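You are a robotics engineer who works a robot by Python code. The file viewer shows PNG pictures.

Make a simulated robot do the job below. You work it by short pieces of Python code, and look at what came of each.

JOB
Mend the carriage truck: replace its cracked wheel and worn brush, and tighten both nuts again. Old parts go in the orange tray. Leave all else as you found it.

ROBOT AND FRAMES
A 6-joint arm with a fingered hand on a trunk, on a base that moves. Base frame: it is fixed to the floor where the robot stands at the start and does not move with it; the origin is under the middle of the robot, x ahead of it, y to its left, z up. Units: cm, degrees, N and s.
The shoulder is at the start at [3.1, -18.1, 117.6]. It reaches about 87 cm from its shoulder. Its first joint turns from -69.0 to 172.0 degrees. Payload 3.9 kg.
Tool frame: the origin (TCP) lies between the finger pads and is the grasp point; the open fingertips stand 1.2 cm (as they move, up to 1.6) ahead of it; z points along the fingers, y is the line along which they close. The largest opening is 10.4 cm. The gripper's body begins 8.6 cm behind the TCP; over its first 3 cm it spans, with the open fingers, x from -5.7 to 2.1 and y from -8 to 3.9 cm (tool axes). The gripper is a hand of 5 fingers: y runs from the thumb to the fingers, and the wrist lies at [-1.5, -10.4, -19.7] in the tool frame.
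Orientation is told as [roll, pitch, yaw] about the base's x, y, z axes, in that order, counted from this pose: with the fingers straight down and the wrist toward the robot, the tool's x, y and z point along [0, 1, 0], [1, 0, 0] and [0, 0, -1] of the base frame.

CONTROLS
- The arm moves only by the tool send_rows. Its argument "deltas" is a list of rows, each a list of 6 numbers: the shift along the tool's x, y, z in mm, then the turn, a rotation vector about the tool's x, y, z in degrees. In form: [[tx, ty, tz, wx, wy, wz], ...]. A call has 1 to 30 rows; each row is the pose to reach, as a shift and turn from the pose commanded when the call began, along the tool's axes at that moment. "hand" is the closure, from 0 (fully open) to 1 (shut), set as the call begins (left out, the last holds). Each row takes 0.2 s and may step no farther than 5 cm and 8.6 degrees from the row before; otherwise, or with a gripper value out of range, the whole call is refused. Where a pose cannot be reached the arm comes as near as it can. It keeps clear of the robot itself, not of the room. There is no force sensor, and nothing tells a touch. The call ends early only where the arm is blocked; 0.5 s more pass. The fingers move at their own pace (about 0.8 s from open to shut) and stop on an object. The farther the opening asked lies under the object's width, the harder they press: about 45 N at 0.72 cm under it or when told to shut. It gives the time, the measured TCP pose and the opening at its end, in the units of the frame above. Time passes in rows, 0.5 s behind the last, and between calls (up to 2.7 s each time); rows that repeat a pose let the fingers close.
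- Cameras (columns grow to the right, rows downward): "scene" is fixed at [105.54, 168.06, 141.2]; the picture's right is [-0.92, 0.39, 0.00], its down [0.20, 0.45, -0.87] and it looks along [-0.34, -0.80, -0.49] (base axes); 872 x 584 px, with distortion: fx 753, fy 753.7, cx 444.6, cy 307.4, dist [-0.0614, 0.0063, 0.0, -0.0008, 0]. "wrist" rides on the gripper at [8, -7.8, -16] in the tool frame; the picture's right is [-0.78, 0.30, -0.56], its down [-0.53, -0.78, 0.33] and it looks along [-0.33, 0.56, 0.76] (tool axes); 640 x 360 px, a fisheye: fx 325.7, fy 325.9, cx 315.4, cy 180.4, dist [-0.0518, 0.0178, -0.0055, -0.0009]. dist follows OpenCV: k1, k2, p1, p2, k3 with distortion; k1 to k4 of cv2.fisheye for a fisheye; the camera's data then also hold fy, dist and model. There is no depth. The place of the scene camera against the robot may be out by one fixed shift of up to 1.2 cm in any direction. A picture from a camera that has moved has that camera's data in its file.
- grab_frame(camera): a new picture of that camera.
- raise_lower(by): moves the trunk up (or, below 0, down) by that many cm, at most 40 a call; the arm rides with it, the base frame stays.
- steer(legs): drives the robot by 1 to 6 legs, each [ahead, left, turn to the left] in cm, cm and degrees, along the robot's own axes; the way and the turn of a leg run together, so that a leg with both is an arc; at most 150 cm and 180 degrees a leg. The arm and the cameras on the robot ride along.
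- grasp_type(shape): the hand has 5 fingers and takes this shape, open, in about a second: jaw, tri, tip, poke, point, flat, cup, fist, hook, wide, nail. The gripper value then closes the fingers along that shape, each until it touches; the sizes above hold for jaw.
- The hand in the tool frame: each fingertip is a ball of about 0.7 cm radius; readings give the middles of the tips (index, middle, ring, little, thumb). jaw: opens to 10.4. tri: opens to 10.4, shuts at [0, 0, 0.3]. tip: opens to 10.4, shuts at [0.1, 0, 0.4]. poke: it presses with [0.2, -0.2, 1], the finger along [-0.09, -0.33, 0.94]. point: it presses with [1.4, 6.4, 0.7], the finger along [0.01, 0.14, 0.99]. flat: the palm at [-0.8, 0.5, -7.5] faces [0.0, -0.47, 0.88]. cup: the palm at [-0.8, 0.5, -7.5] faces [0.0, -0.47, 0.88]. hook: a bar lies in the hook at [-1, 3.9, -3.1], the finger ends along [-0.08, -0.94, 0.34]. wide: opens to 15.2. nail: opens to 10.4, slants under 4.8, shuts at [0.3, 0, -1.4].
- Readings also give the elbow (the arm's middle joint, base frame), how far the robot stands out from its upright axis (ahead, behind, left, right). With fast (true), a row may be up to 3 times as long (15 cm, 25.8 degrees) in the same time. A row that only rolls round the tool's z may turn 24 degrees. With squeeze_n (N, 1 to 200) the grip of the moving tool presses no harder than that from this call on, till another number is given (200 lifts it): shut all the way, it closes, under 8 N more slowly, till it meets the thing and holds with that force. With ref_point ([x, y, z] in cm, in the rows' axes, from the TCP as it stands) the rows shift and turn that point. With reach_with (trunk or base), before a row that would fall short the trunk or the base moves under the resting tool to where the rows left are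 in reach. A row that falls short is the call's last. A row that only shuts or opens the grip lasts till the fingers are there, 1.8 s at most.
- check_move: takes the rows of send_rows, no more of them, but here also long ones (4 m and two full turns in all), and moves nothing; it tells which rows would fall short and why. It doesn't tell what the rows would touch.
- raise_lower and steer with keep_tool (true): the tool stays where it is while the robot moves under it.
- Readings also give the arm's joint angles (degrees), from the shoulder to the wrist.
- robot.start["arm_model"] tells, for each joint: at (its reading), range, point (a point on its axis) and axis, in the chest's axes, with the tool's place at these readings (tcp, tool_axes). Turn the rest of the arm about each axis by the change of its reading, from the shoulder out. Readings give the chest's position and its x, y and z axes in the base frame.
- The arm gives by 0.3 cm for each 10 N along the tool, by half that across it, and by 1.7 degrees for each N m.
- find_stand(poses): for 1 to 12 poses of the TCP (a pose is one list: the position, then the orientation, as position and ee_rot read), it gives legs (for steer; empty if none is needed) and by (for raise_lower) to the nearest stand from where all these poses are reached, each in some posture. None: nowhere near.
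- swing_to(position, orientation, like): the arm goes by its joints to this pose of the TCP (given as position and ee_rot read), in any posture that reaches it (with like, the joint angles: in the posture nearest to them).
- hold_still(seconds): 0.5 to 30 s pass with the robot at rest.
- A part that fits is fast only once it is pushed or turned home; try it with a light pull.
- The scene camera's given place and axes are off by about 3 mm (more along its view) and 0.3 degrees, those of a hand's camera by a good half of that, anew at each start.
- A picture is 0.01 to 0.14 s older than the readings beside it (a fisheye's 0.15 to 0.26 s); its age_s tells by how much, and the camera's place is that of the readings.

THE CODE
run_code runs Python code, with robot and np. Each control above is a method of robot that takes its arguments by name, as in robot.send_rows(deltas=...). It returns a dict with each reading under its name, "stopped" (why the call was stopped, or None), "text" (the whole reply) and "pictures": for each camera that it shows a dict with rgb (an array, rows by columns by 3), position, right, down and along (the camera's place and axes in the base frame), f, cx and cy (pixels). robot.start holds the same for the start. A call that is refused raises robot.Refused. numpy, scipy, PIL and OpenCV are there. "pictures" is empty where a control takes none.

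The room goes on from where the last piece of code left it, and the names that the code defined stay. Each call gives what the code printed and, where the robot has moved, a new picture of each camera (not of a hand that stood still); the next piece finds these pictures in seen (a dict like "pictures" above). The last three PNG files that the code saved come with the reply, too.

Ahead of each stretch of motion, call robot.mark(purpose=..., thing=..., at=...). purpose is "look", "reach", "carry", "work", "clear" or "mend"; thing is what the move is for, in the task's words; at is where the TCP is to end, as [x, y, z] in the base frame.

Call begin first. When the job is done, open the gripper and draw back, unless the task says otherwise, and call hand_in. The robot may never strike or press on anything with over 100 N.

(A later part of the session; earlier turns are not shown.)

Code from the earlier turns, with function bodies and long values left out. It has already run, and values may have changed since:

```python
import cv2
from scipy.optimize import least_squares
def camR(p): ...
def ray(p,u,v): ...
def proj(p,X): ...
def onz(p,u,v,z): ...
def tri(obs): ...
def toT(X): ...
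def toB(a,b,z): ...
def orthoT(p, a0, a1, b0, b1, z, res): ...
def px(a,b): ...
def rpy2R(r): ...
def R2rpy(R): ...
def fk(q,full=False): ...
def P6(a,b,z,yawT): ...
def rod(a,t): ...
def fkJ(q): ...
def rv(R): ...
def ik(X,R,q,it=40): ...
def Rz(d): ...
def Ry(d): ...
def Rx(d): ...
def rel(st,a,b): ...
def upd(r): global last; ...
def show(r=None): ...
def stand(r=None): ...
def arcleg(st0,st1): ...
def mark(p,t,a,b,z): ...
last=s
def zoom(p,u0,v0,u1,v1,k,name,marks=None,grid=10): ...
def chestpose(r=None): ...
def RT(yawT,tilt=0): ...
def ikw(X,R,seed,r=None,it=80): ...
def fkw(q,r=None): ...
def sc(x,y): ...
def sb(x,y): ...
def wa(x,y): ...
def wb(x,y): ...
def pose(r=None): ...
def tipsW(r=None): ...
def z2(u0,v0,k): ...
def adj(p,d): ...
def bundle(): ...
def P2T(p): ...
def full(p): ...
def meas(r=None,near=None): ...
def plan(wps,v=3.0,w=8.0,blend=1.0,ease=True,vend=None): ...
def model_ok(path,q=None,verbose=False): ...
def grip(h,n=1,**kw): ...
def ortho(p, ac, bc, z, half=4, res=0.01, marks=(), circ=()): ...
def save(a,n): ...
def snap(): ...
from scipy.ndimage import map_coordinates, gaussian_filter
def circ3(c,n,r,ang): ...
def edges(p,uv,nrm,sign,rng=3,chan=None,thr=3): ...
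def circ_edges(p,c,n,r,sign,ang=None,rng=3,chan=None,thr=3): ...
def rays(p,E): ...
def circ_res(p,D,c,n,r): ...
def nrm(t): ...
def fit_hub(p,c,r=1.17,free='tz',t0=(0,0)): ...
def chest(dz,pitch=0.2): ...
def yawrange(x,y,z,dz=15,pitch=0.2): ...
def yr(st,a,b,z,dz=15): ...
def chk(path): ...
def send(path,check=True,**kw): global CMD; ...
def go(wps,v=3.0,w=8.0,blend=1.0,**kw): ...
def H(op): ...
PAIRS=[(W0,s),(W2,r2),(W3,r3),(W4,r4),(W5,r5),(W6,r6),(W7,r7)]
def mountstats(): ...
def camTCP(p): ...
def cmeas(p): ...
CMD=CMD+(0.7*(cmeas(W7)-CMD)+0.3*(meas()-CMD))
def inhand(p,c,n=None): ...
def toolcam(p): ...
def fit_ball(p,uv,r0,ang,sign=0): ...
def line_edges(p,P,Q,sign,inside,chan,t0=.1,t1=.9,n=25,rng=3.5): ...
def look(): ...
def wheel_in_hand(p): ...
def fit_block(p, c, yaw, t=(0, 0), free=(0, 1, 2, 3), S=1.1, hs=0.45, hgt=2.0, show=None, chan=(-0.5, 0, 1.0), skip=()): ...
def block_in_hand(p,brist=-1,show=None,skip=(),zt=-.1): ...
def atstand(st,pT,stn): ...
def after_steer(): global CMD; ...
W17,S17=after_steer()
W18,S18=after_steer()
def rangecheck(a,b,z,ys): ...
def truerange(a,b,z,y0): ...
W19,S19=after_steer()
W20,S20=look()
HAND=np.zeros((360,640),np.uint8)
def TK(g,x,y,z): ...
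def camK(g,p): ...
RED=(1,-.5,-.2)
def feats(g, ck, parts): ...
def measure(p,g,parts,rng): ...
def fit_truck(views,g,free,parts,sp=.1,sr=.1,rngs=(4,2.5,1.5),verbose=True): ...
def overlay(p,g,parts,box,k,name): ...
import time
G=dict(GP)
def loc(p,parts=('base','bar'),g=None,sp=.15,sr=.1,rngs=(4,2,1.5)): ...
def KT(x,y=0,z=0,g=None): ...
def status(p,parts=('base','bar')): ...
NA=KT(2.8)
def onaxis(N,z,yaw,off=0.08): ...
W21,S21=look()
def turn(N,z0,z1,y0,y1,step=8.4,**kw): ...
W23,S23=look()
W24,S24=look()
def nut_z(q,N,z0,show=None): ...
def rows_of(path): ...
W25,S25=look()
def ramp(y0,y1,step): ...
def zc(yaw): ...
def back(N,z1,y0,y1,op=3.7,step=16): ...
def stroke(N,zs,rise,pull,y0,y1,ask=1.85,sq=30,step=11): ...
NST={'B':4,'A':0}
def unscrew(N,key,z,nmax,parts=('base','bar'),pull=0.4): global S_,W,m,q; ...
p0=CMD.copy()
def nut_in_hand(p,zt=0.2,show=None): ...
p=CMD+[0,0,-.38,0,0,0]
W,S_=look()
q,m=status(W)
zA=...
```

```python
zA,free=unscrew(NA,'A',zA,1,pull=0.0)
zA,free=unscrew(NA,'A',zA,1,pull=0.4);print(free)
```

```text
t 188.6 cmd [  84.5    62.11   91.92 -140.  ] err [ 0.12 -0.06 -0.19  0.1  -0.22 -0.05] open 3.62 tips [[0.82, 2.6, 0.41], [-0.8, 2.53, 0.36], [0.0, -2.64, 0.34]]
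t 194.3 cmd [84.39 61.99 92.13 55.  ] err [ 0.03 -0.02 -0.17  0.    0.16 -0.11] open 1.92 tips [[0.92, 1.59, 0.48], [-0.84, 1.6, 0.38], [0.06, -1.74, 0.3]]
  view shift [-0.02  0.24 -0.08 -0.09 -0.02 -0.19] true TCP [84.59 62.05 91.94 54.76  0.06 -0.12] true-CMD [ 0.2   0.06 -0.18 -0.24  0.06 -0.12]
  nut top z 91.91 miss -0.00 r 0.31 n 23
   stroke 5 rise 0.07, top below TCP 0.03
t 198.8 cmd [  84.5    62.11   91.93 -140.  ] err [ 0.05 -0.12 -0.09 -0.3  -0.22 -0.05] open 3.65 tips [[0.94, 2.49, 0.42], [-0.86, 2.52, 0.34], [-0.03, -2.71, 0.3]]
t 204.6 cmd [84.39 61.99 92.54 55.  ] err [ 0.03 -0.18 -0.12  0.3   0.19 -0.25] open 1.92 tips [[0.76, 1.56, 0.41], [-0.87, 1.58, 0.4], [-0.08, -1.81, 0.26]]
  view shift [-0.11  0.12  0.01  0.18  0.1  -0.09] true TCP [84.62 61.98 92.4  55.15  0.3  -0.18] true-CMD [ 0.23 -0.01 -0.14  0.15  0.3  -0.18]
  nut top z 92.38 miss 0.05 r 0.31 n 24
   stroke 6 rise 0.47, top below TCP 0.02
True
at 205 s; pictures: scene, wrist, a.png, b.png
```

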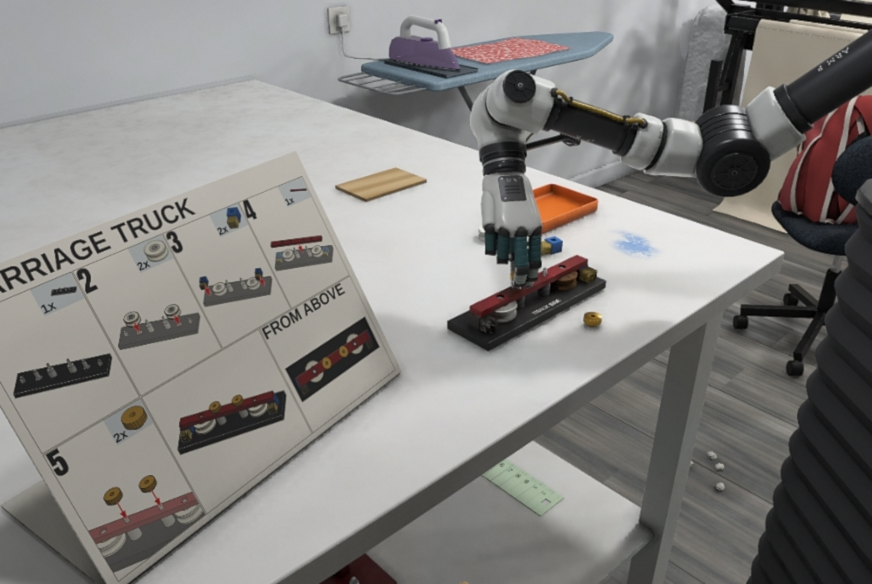

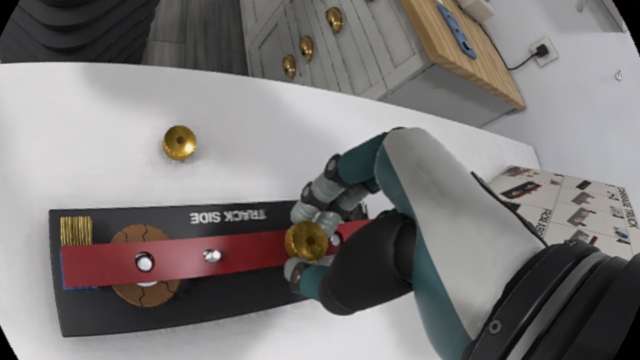

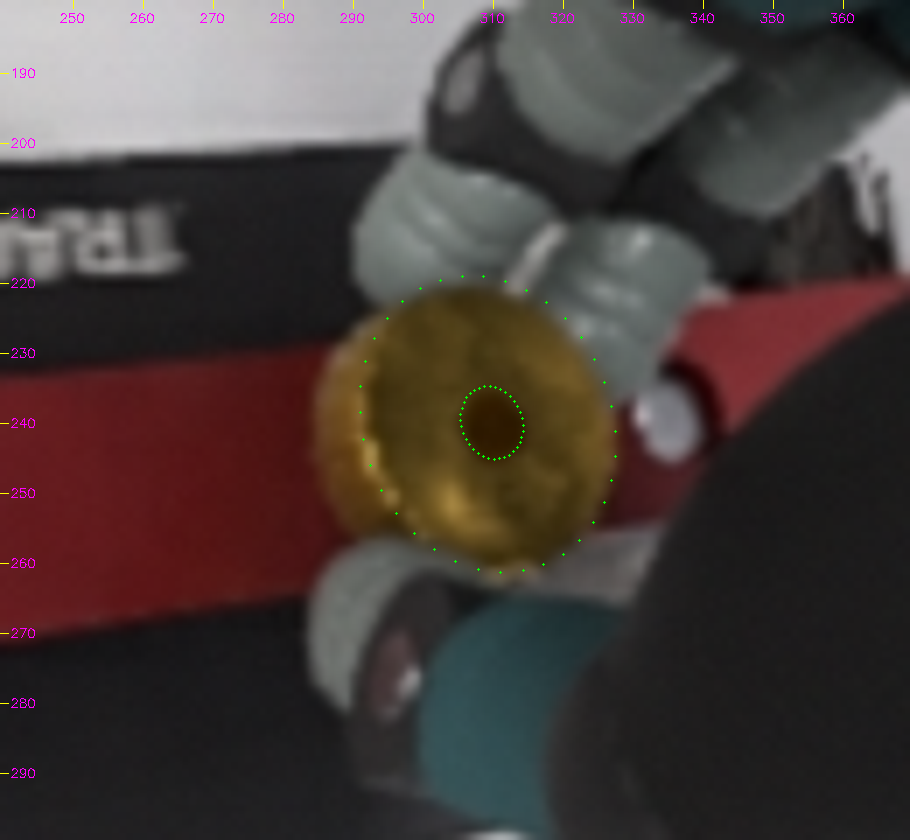

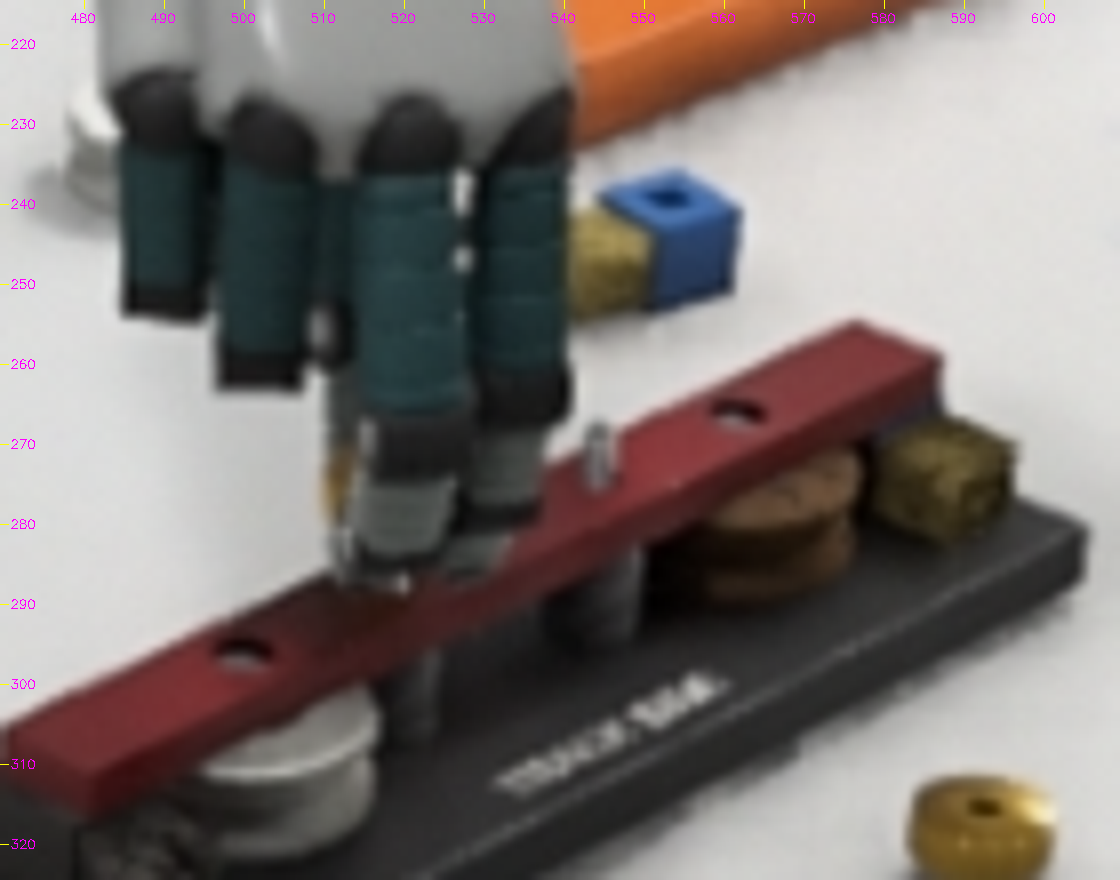

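```python
mark('carry','second nut',86,71,87.3)
p0=CMD.copy()
go([p0+[0,0,2.4,0,0,0],[85.8,70.5,94,50],[85.8,71,88.2,50],[85.8,71,87.5,50]],v=[1.0,2.5,2.0,0.5],blend=0.9)
W,S_=look();q,m=status(W);PUT_A=CMD.copy();nut_in_hand(W,.02)
mark('clear','second nut',86,71,93)
send([CMD]*2,hand=H(4.0))
mark('reach','red bar',81.8,62.1,90.6)
C=KT(0)
go([[85.8,71,93.5,40],[C[0]-.1,C[1]-.08,94.3,-75],[C[0]-.1,C[1]-.08,93.2,-89.4]],v=[2.0,3,1.5],w=11,blend=1.0,fast=True)
W30,S30=look();q,m=status(W30,('base',))
g,D=fit_truck([W30],G,['oar','obr'],[('base','bar')],sp=.15)
overlay(q,G,('base','bar'),(100,120,400,360),4,'a.png')
zoom(S30,440,240,660,360,6,'b.png');0
```

```text
t 207.7 cmd [85.8 71.  87.5 50. ] err [-0.    0.02 -0.07  0.1   0.19  0.23] open 1.81 tips [[0.82, 1.69, 0.44], [-0.87, 1.58, 0.4], [-0.12, -1.75, 0.29]]
  view shift [-0.13  0.25 -0.02  0.04  0.02 -0.02] true TCP [85.8  71.24 87.49 49.97  0.17  0.22] true-CMD [ 0.    0.24 -0.01 -0.03  0.17  0.22]
  nut hole in hand [0.01 0.25 0.02] px [311.94 238.44] r 0.36 17
t 209.4 cmd [85.8 71.  87.5 50. ] err [-0.01  0.   -0.04  0.1   0.19  0.23] open 3.92 tips [[0.8, 2.71, 0.41], [-0.85, 2.71, 0.36], [-0.08, -2.83, 0.25]]
t 213.3 cmd [ 81.68  62.01  93.2  -89.4 ] err [-0.01 -0.17  0.07 -0.1   0.   -0.1 ] open 3.92 tips [[0.8, 2.71, 0.41], [-0.85, 2.71, 0.36], [-0.08, -2.83, 0.25]]
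  view shift [ 0.04  0.04 -0.29  0.03 -0.01  0.09] true TCP [ 81.69  61.96  92.9  -89.44  -0.07  -0.13] true-CMD [ 0.01 -0.05 -0.3  -0.04 -0.07 -0.13]
{'oar': -0.044, 'obr': 0.025} rms 0.73 105
[[-0.06  0.2  -0.01  0.02  0.03  0.12]]
at 213 s; pictures: scene, wrist, a.png, b.png
```

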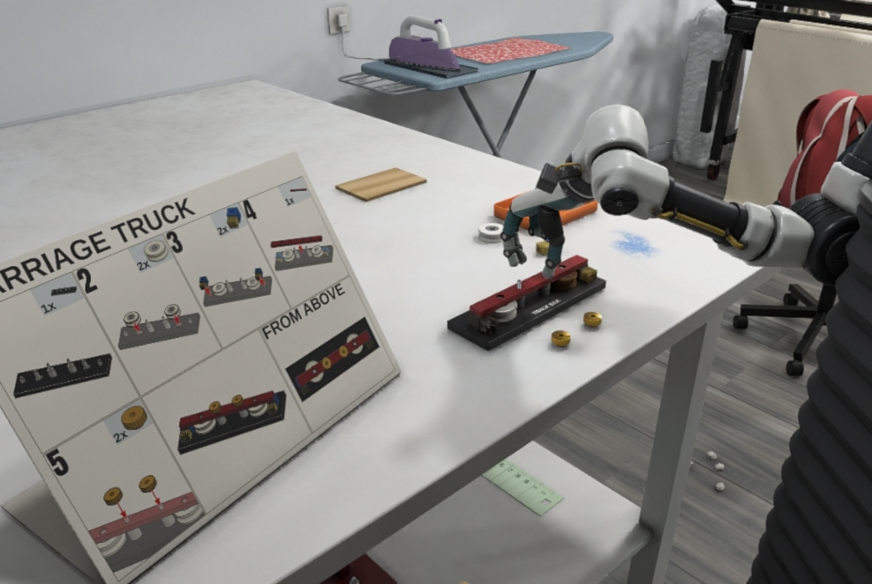

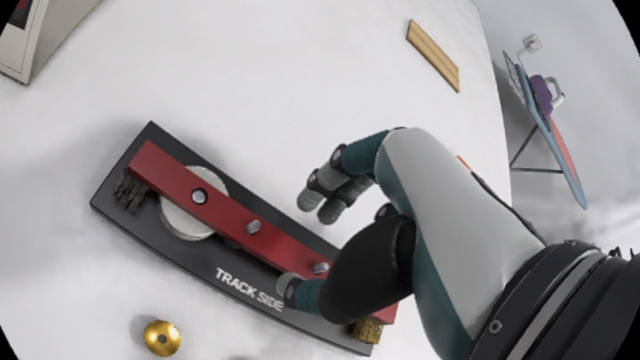

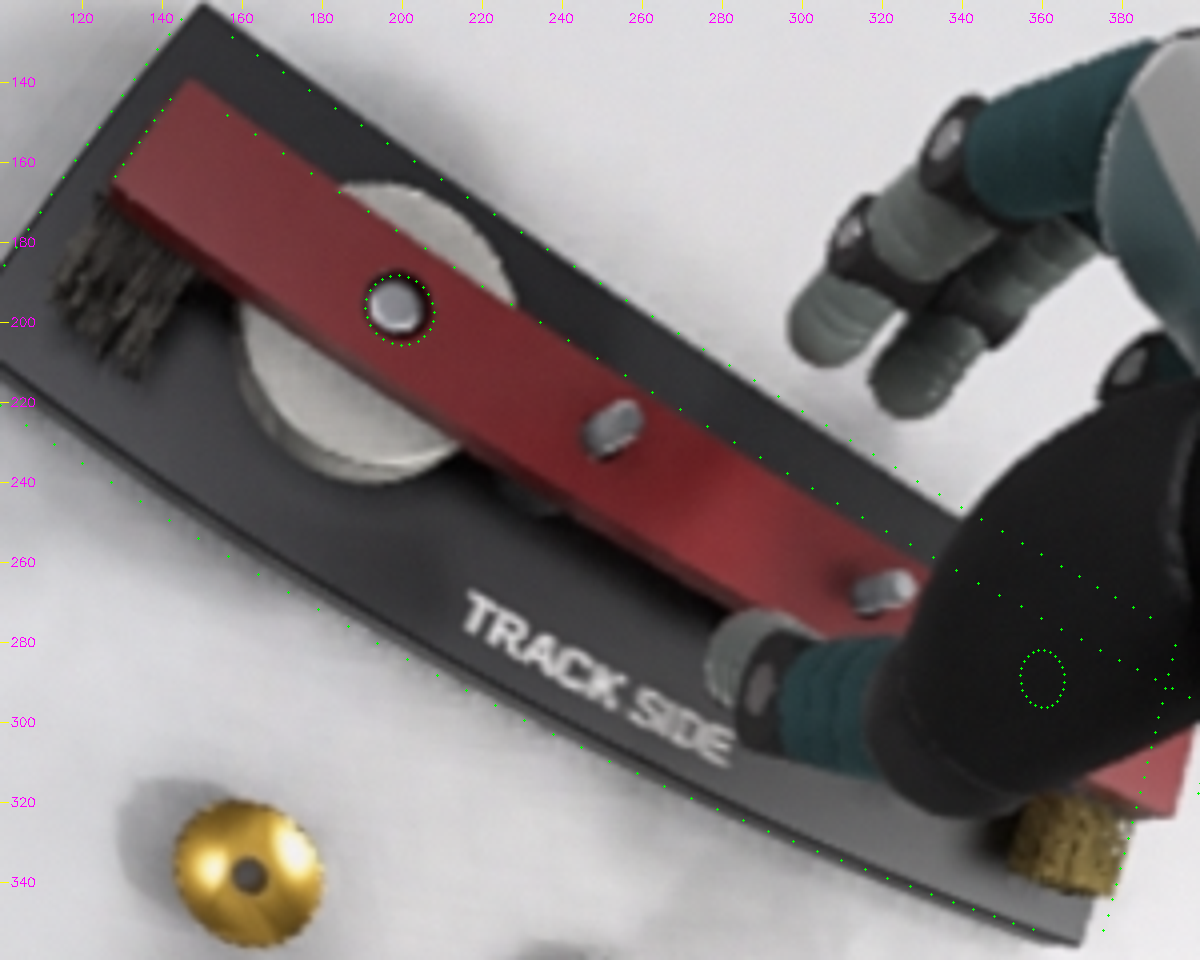

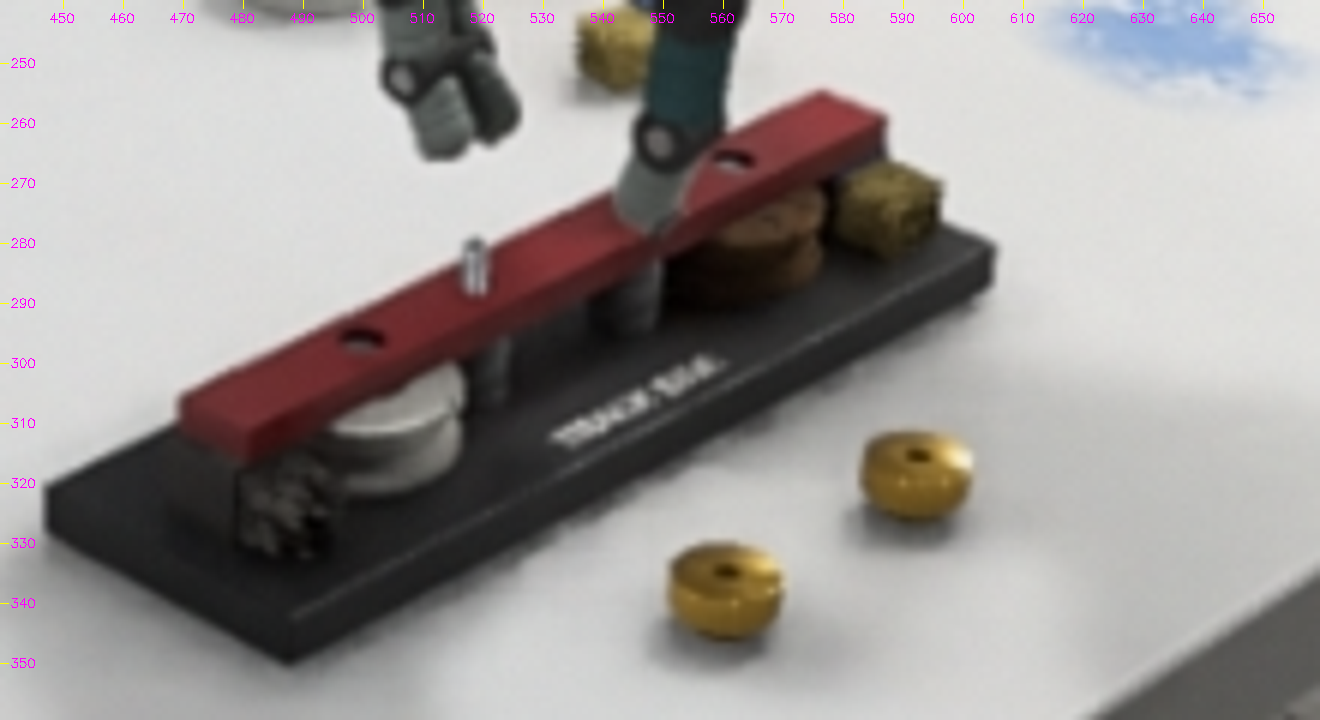

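```python
_gc={}
def edges(p,uv,nrm,sign,rng=3,chan=None,thr=3):
    key=(id(p['rgb']),None if chan is None else tuple(chan))
    if key not in _gc:
        if len(_gc)>40: _gc.clear()
        _gc[key]=(gaussian_filter(p['rgb'].astype(float)@(np.array([.33,.34,.33]) if chan is None else np.array(chan)),0.6),p['rgb'])
    g=_gc[key][0];t=np.arange(-rng,rng+.01,0.1);uv=np.array(uv).reshape(-1,2);nrm=np.array(nrm).reshape(-1,2)
    if len(uv)==0: return uv,np.zeros(0,bool)
    pr=map_coordinates(g,[uv[:,1:2]+t*nrm[:,1:2],uv[:,0:1]+t*nrm[:,0:1]],order=3,prefilter=False,mode='nearest');d=np.gradient(pr,t,axis=1)
    d=np.abs(d) if sign==0 else sign*d;i=d.argmax(1)
    return uv+t[i][:,None]*nrm,(i>0)&(i<len(t)-1)&(d.max(1)>thr)
def fit_truck(views,g,free,parts,sp=.1,sr=.1,rngs=(5,3,2,1.5),verbose=True,scs=(2,1,.5,.35)):
    g=dict(g);D=np.zeros((len(views),6))+1e-7
    for rng,sc_ in zip(rngs,scs):
        Ms=[measure(adj(p,d),g,pp,rng) for p,d,pp in zip(views,D,parts)]
        def res(x):
            gg=dict(g);gg.update(zip(free,x[:len(free)]));DD=x[len(free):].reshape(-1,6);r=[];pr=[]
            for p,d,M_ in zip(views,DD,Ms):
                q=adj(p,d)
                for name,fn,t,e,nr in M_: r.append(((proj(q,fn(gg,t))-e)*nr).sum(1))
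                pr+=[d[:3]/sp,d[3:]/sr]
            return np.concatenate(r),np.concatenate(pr)
        x=np.r_[[g[k] for k in free],D.ravel()].astype(float)
        r0,p0=res(x);J=[];Jp=[]
        for i in range(len(x)):
            xx=x.copy();xx[i]+=1e-3;r1,p1=res(xx);J.append((r1-r0)/1e-3);Jp.append((p1-p0)/1e-3)
        J=np.array(J).T;Jp=np.array(Jp).T;dx=np.zeros(len(x))
        for it in range(15):
            r=r0+J@dx;w=1/(1+(r/sc_)**2)/0.6**2
            dx=-np.linalg.solve(J.T@(w[:,None]*J)+Jp.T@Jp+1e-3*np.eye(len(x)),J.T@(w*r0)+Jp.T@p0)
        x=x+dx;g.update(zip(free,x[:len(free)]));D=x[len(free):].reshape(-1,6);r=res(x)[0]
    global FITQ;FITQ=(round(float(np.median(np.abs(r))),2),len(r))
    if verbose: print({k:round(float(g[k]),3) for k in free},'median px',FITQ);print(np.array([np.r_[toT(d[:3]),d[3:]] for d in D]))
    return g,D
def loc(p,parts=('base','bar'),g=None,sp=.15,sr=.1):
    _,D=fit_truck([p],g or G,[],[parts],sp=sp,sr=sr,verbose=False);return adj(p,D[0]),D[0]
def status(p,parts=('base','bar')):
    q,d=loc(p,parts);m=cmeas(q);print('  view shift',np.r_[toT(d[:3]),d[3:]],'true TCP',m,'true-CMD',m-CMD,FITQ);return q,m
q,m=status(W30,('base',));q2,m2=status(W30)
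overlay(q,G,('base','bar'),(80,110,400,360),4,'a.png')
# joint refinement of the truck's model on the views taken so far
vs=[W18,W19,W20,W21,W23,W24,W25]+[w for w,r in PAIRS if 150<r['time_s']<200][::2]
t0=time.time();G3,D3=fit_truck(vs,G,['a0','b0','psi','zt','zb','Lb','Wb','zr','Lr','Wr','ah','rh','oar','obr'],[('base','bar')]*len(vs),sp=.12);print(time.time()-t0)
```

```text
view shift [ 0.03  0.05 -0.29  0.03 -0.01  0.08] true TCP [ 81.67  61.97  92.89 -89.45  -0.07  -0.12] true-CMD [-0.01 -0.04 -0.31 -0.05 -0.07 -0.12] (0.64, 57)
  view shift [-0.    0.18  0.03  0.02  0.06  0.08] true TCP [ 81.62  62.1   93.23 -89.45  -0.05  -0.05] true-CMD [-0.06  0.09  0.03 -0.05 -0.05 -0.05] (0.55, 99)
{'a0': 81.797, 'b0': 62.021, 'psi': 0.648, 'zt': 85.952, 'zb': 87.115, 'Lb': 12.994, 'Wb': 3.987, 'zr': 90.23, 'Lr': 11.596, 'Wr': 1.115, 'ah': 6.693, 'rh': 0.561, 'oar': -0.002, 'obr': -0.009} median px (0.12, 1161)
[[-0.07 -0.01  0.1  -0.08  0.03  0.02]
 [ 0.17 -0.   -0.07  0.    0.    0.12]
 [-0.08 -0.17 -0.02 -0.02  0.03  0.06]
 [ 0.07 -0.14  0.23 -0.02 -0.02  0.22]
 [ 0.03 -0.11 -0.04  0.04  0.01 -0.05]
 [ 0.02  0.01 -0.06  0.03 -0.   -0.02]
 [ 0.    0.23  0.02  0.02 -0.01  0.05]
 [-0.17  0.04 -0.09  0.06  0.02 -0.14]
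 [ 0.01  0.02 -0.01 -0.04 -0.03 -0.06]
 [ 0.01  0.13 -0.05 -0.02  0.02 -0.14]]
3.396070957183838
at 213 s; pictures: a.png
```

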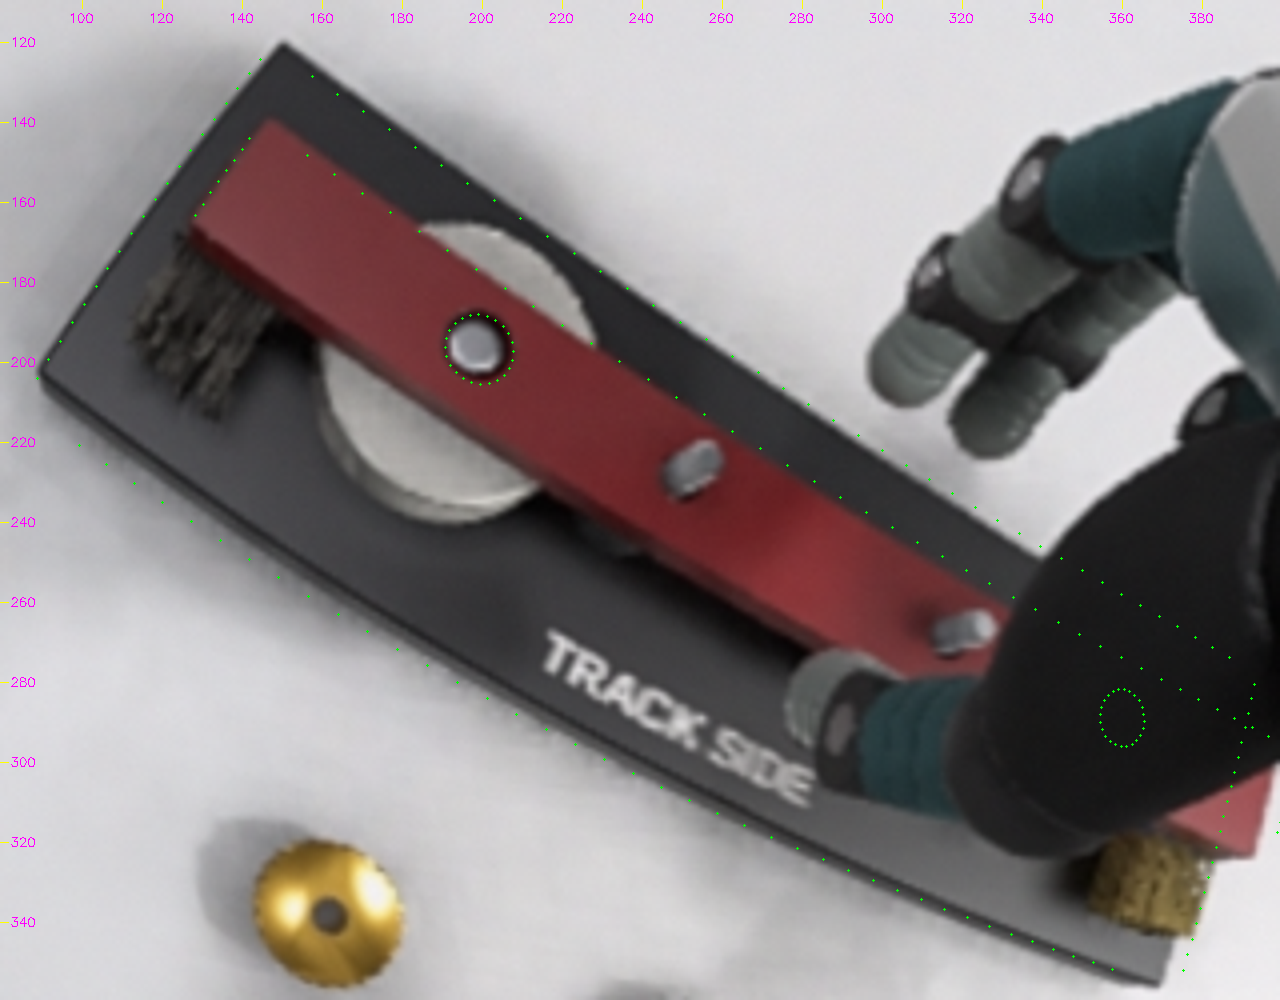

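```python
G.update({k:float(G3[k]) for k in ['a0','b0','psi','zt','zb','Lb','Wb','zr','Lr','Wr','ah','rh']});G['zn']=91.6;G0=dict(G)
_,Dd=fit_truck([S17],G,[],[('base','bar')],sp=.5,sr=.1);DS2=Dd[0]
def scene_truck(sn,parts=('base',),verbose=True):
    g,_=fit_truck([adj(sn,DS2)],G,['a0','b0','psi'],[parts],sp=1e-4,sr=1e-4,verbose=False,rngs=(3,2,1.5,1.5))
    if verbose: print('scene truck',[round(float(g[k]),3) for k in ('a0','b0','psi')],FITQ)
    return g
for sn in (S17,S20,S25,S30): scene_truck(sn);scene_truck(sn,('bar',))
g,D=fit_truck([W30],G,['psi'],[('base','bar')],sp=.15)
print(W30['position'],last['position'],last['ee_rot'])
a=np.abs(S30['rgb'].astype(int)-S17['rgb'].astype(int)).max(2)[240:360,435:620]
save(cv2.resize(np.clip(a*4,0,255).astype(np.uint8),None,fx=6,fy=6,interpolation=cv2.INTER_NEAREST),'b.png')
overlay(adj(W30,D[0]),g,('base','bar'),(80,110,400,360),4,'a.png');0
```

```text
{} median px (0.21, 108)
[[-0.55 -0.88 -0.28 -0.   -0.03  0.02]]
scene truck [81.817, 62.567, 0.485] (0.11, 70)
scene truck [81.698, 61.876, 1.102] (0.46, 70)
scene truck [81.811, 62.13, 0.457] (0.1, 69)
scene truck [81.667, 61.851, 1.558] (0.48, 60)
scene truck [81.811, 62.139, 0.451] (0.09, 70)
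scene truck [81.637, 61.71, 0.846] (0.45, 66)
scene truck [81.818, 62.137, 0.472] (0.1, 68)
scene truck [81.401, 62.613, 0.585] (0.2, 59)
{'psi': -0.954} median px (0.18, 132)
[[0.01 0.01 0.06 0.09 0.1  0.  ]]
[ 61.26  95.68 109.14] [56.34, 85.55, 93.27] [0.1, 0.0, -70.0]
at 213 s; pictures: b.png, a.png
```

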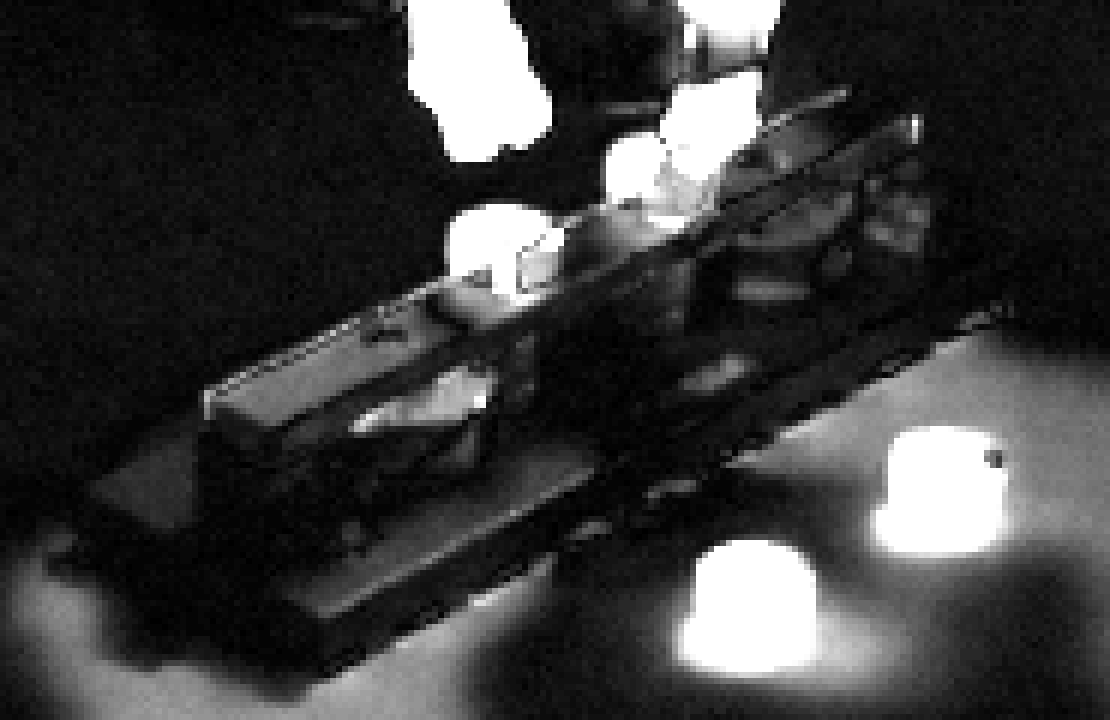

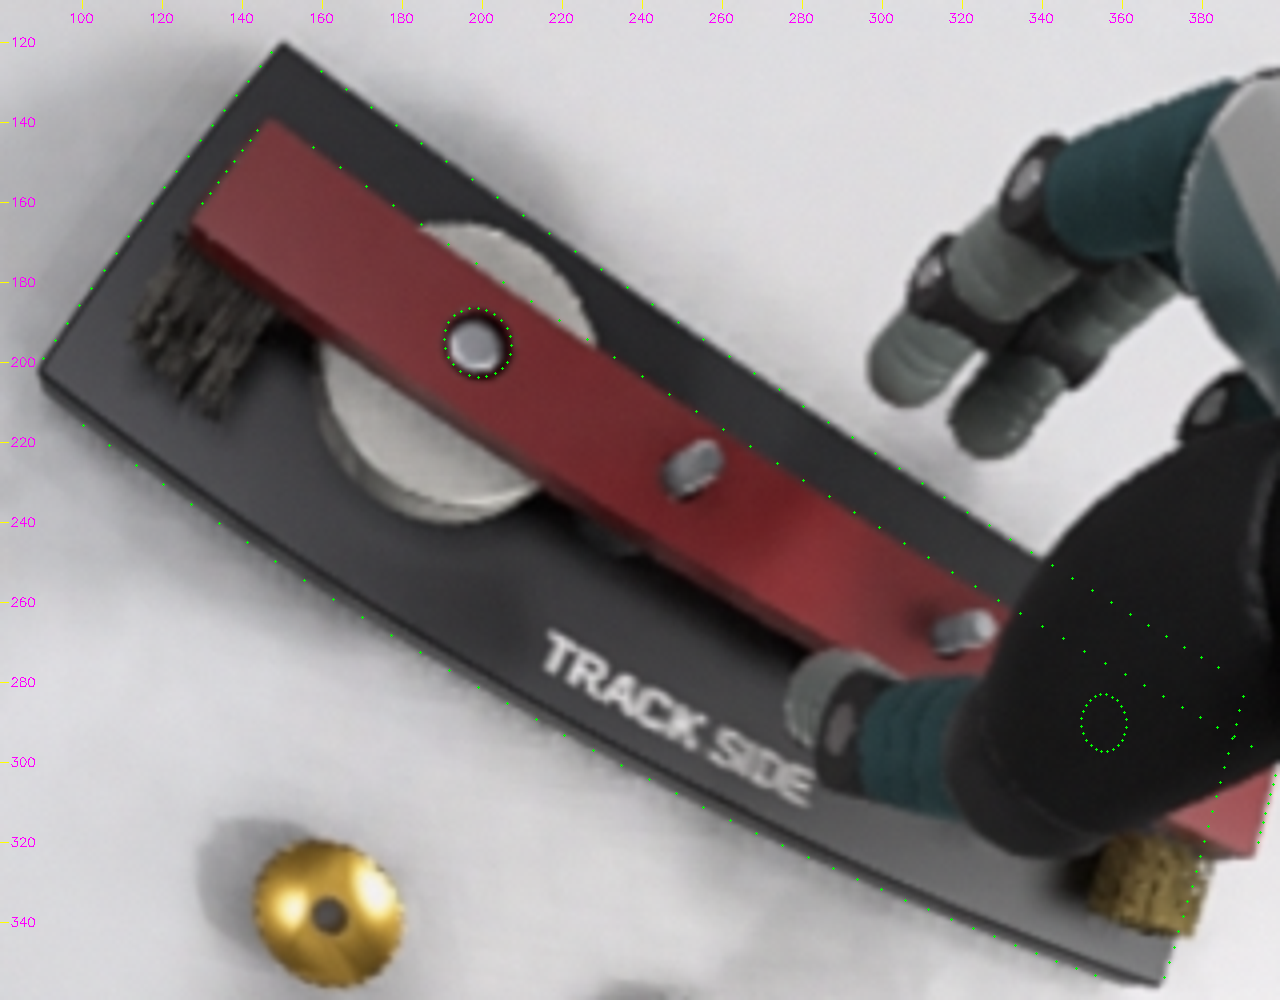

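```python
for i in range(2):
    o=robot.grab_frame(camera='wrist');w=o['pictures']['wrist'];print(w['age_s'],w['position'],cmeas(w)-CMD,o.get('time_s'))
    g,D=fit_truck([w],G,['psi'],[('base','bar')],sp=.15)
g,D=fit_truck([seen['wrist']],G,['psi'],[('base','bar')],sp=.15)
print(open('now.json').read()[:600])
```

```text
0.235 [ 61.26  95.68 109.14] [-0.05 -0.09 -0.01 -0.13 -0.09 -0.11] None
{'psi': -0.958} median px (0.18, 131)
[[0.01 0.01 0.07 0.09 0.11 0.  ]]
0.235 [ 61.26  95.68 109.14] [-0.05 -0.09 -0.01 -0.13 -0.09 -0.11] None
{'psi': -0.955} median px (0.18, 132)
[[0.01 0.01 0.06 0.09 0.1  0.  ]]
{'psi': -0.965} median px (0.16, 133)
[[ 0.01  0.01  0.07  0.09  0.1  -0.  ]]
{"scene": "pics/319_scene", "wrist": "pics/319_wrist"}
at 213 s; pictures: none, as the robot has not moved
```

```python
C=KT(0);NA=KT(2.8);NB=KT(-2.8)
mark('reach','red bar',C[0],C[1],90.55)
go([[C[0]+0.0,C[1]+.05,90.62,-89.35]],v=1.0,blend=.7)
W31,S31=look();q,m=status(W31,('base',));q2,m2=status(W31)
g,D=fit_truck([W31],G,['oar','obr'],[('base','bar')],sp=.15)
overlay(q2,G,('base','bar'),(80,100,400,360),4,'a.png')
zoom(S31,460,220,620,340,8,'b.png');0
```

```text
t 214.7 cmd [ 81.8   62.07  90.62 -89.35] err [-0.02  0.14 -0.11 -0.05  0.   -0.1 ] open 3.92 tips [[0.8, 2.71, 0.41], [-0.85, 2.71, 0.36], [-0.08, -2.83, 0.25]]
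  view shift [ 0.05 -0.12  0.04 -0.02  0.02  0.06] true TCP [ 81.82  62.12  90.58 -89.36   0.08  -0.02] true-CMD [ 0.03  0.05 -0.04 -0.01  0.08 -0.02] (0.09, 77)
  view shift [ 0.05 -0.16  0.07  0.06  0.04  0.04] true TCP [ 81.82  62.11  90.59 -89.38   0.16  -0.03] true-CMD [ 0.02  0.04 -0.03 -0.03  0.16 -0.03] (0.15, 120)
{'oar': -0.001, 'obr': 0.06} median px (0.1, 121)
[[ 0.06 -0.13  0.04 -0.02  0.02  0.05]]
at 215 s; pictures: scene, wrist, a.png, b.png
```

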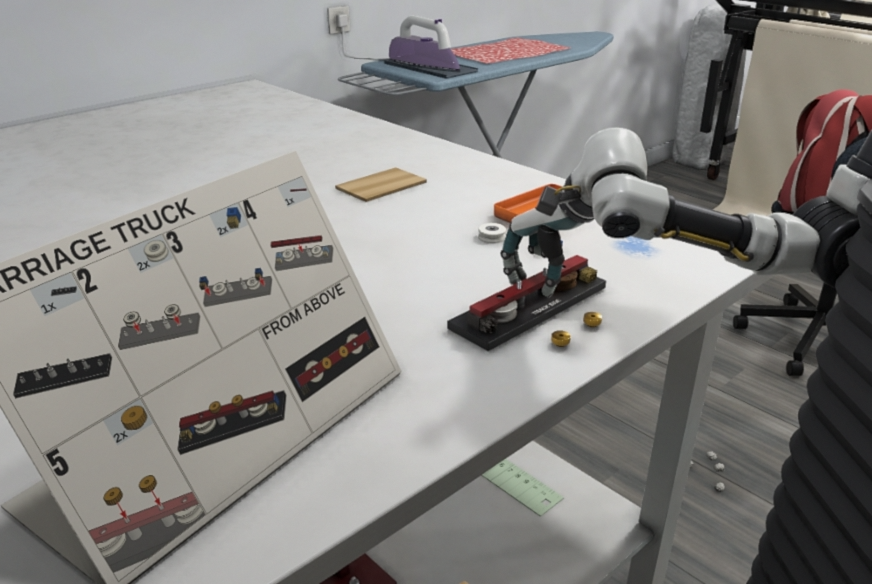

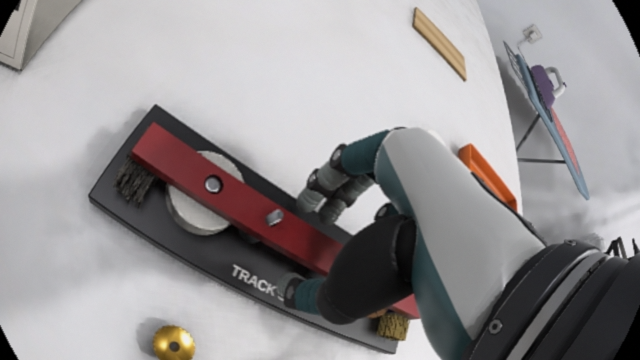

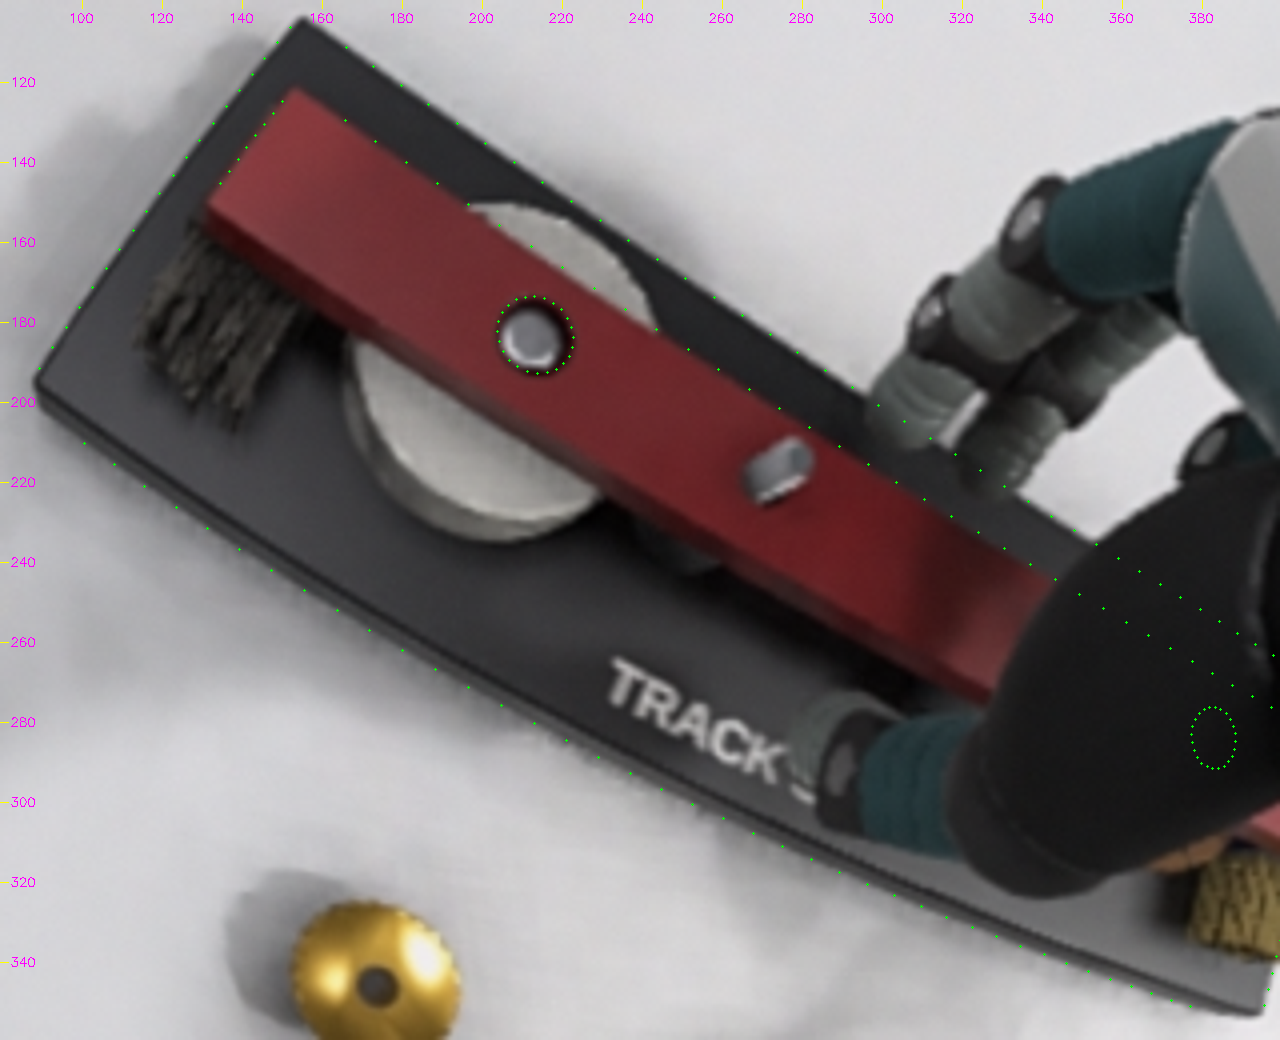

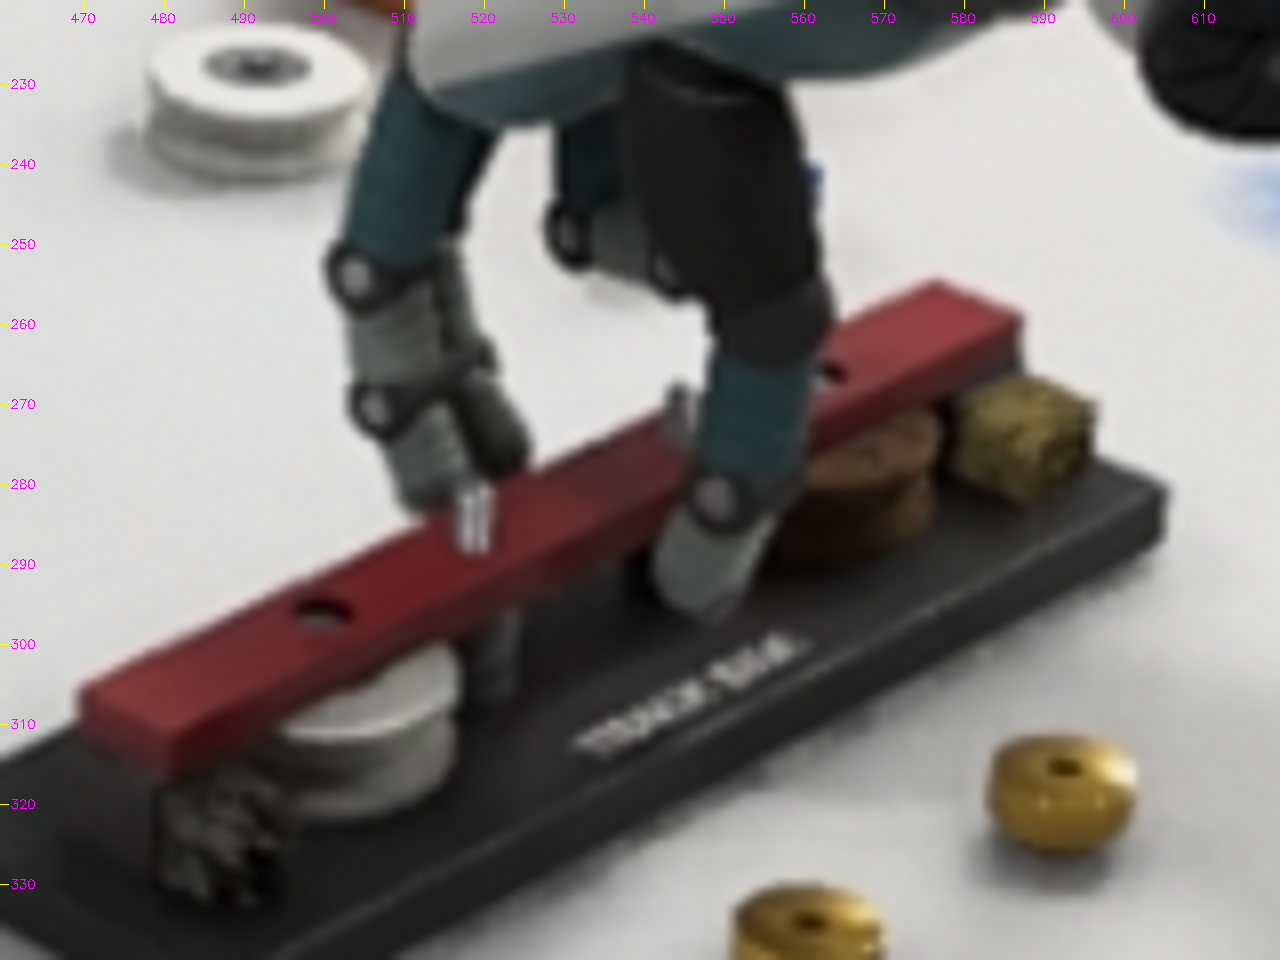

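```python
grip(H(1.7),squeeze_n=25)
W32,S32=look();q,m=status(W32,('base',));BAR_PICK=(CMD.copy(),m.copy())
def bar_fit(p,x0,free=(0,1,2,3,4,5),show=None,box=(80,60,420,360),k=4):
    # x: centre of the top face (a,b,z), yaw, lean about a, lean about b ; p: localised camera
    x=np.array(x0,float);Lr,Wr=G['Lr'],G['Wr']
    def fe(x):
        Rb=Rz(19.5)@Rx(x[4])@Ry(x[5])@Rz(x[3]);c=toB(*x[:3]);T=lambda P:(Rb@np.array(P,float).T).T+c;out=[]
        t=np.linspace(-.96,.96,60);o=np.ones_like(t)
        out.append((T(np.c_[t*Lr,-Wr*o,0*o]),Rb@[0,-1,0],-1,RED))
        out.append((T(np.c_[t*Lr,Wr*o,-BT*o]),Rb@[0,1,0],-1,RED))
        t=np.linspace(-.75,.75,10);o=np.ones_like(t)
        out.append((T(np.c_[Lr*o,t*Wr,0*o]),Rb@[1,0,0],-1,RED));out.append((T(np.c_[-Lr*o,t*Wr,0*o]),Rb@[-1,0,0],-1,RED))
        for cx,r in ((G['ah'],G['rh']),(G['an'],RS),(-G['an'],RS)):
            a=np.radians(np.arange(0,360,15));out.append((T(np.c_[cx+r*np.cos(a),r*np.sin(a),0*a]),(Rb@np.c_[np.cos(a),np.sin(a),0*a].T).T,+1,(1,-.6,0)))
        return out
    for rng,sc_ in ((4,1.5),(2.5,.7),(1.5,.35)):
        Ms=[]
        for X,nd,sg,ch in fe(x):
            nd=np.broadcast_to(nd,X.shape);uv=proj(p,X);tg=proj(p,X+.01*np.cross([0,0,1.],nd))-uv;nr=np.stack([tg[:,1],-tg[:,0]],1);nr/=np.linalg.norm(nr,axis=1)[:,None];nr*=np.sign((nr*(proj(p,X+.01*nd)-uv)).sum(1))[:,None]
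            e,ok=edges(p,uv,nr,sg,rng,ch,thr=3);iu=np.clip(uv.astype(int),0,[639,359]);ok&=(HAND[iu[:,1],iu[:,0]]==0)&(uv[:,1]<354)&(uv[:,1]>5)&(uv[:,0]>5)
            Ms.append((ok,e,nr))
        xi=np.array(x0,float)
        def f(y):
            xx=x.copy();xx[list(free)]=y;return np.concatenate([((proj(p,F_[0])-e)*nr).sum(1)[ok] for F_,(ok,e,nr) in zip(fe(xx),Ms)]+[(xx-xi)*np.array([.2,.2,.5,.05,.3,.1])])
        o=least_squares(f,x[list(free)],loss='soft_l1',f_scale=sc_);x[list(free)]=o.x
    if show: zoom(p,*box,k,show,marks=np.vstack([proj(p,F_[0]) for F_ in fe(x)]),grid=20)
    print('  bar',x,'med px %.2f'%np.median(np.abs(o.fun)),[int(ok.sum()) for ok,_,_ in Ms]);return x
BT=0.9;RS=0.35
bar_fit(q,[C[0],C[1],G['zr'],G['psi'],0,0])
mark('carry','red bar',82,52.5,87.4)
go([CMD+[0,0,2.9,0,0,0]],v=0.7,blend=.6)
W33,S33=look();q,m=status(W33,('base',))
bar_fit(q,[m[0],m[1],m[2]-.35,G['psi'],0,0],show='a.png')
zoom(S33,440,200,640,360,7,'b.png');0
```

```text
t 216.3 cmd [ 81.8   62.07  90.62 -89.35] err [-0.02  0.12 -0.1   0.05 -0.1  -0.1 ] open 1.98 tips [[0.92, 1.61, 0.2], [-0.96, 1.66, 0.3], [-0.04, -1.55, 0.25]]
  view shift [ 0.06 -0.11 -0.06 -0.01 -0.01  0.05] true TCP [ 81.83  62.11  90.48 -89.35   0.06  -0.06] true-CMD [ 0.04  0.04 -0.14  0.    0.06 -0.06] (0.07, 75)
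  bar [81.8  61.88 89.99  0.78  1.17 -1.49] med px 0.13 [16, 17, 10, 0, 22, 16, 0]
t 218.0 cmd [ 81.8   62.07  93.52 -89.35] err [ 0.08 -0.16 -0.11 -0.15  0.1  -0.1 ] open 2.01 tips [[0.81, 1.58, 0.32], [-0.87, 1.57, 0.3], [-0.04, -1.55, 0.25]]
  view shift [ 0.24 -0.34 -0.68  0.02 -0.06  0.08] true TCP [ 82.01  61.88  92.73 -89.4   -0.02  -0.04] true-CMD [ 0.22 -0.19 -0.79 -0.05 -0.02 -0.04] (0.13, 82)
  bar [82.04 61.99 92.85  0.54 -2.78  3.77] med px 0.30 [15, 23, 10, 0, 21, 24, 0]
at 218 s; pictures: scene, wrist, a.png, b.png
```

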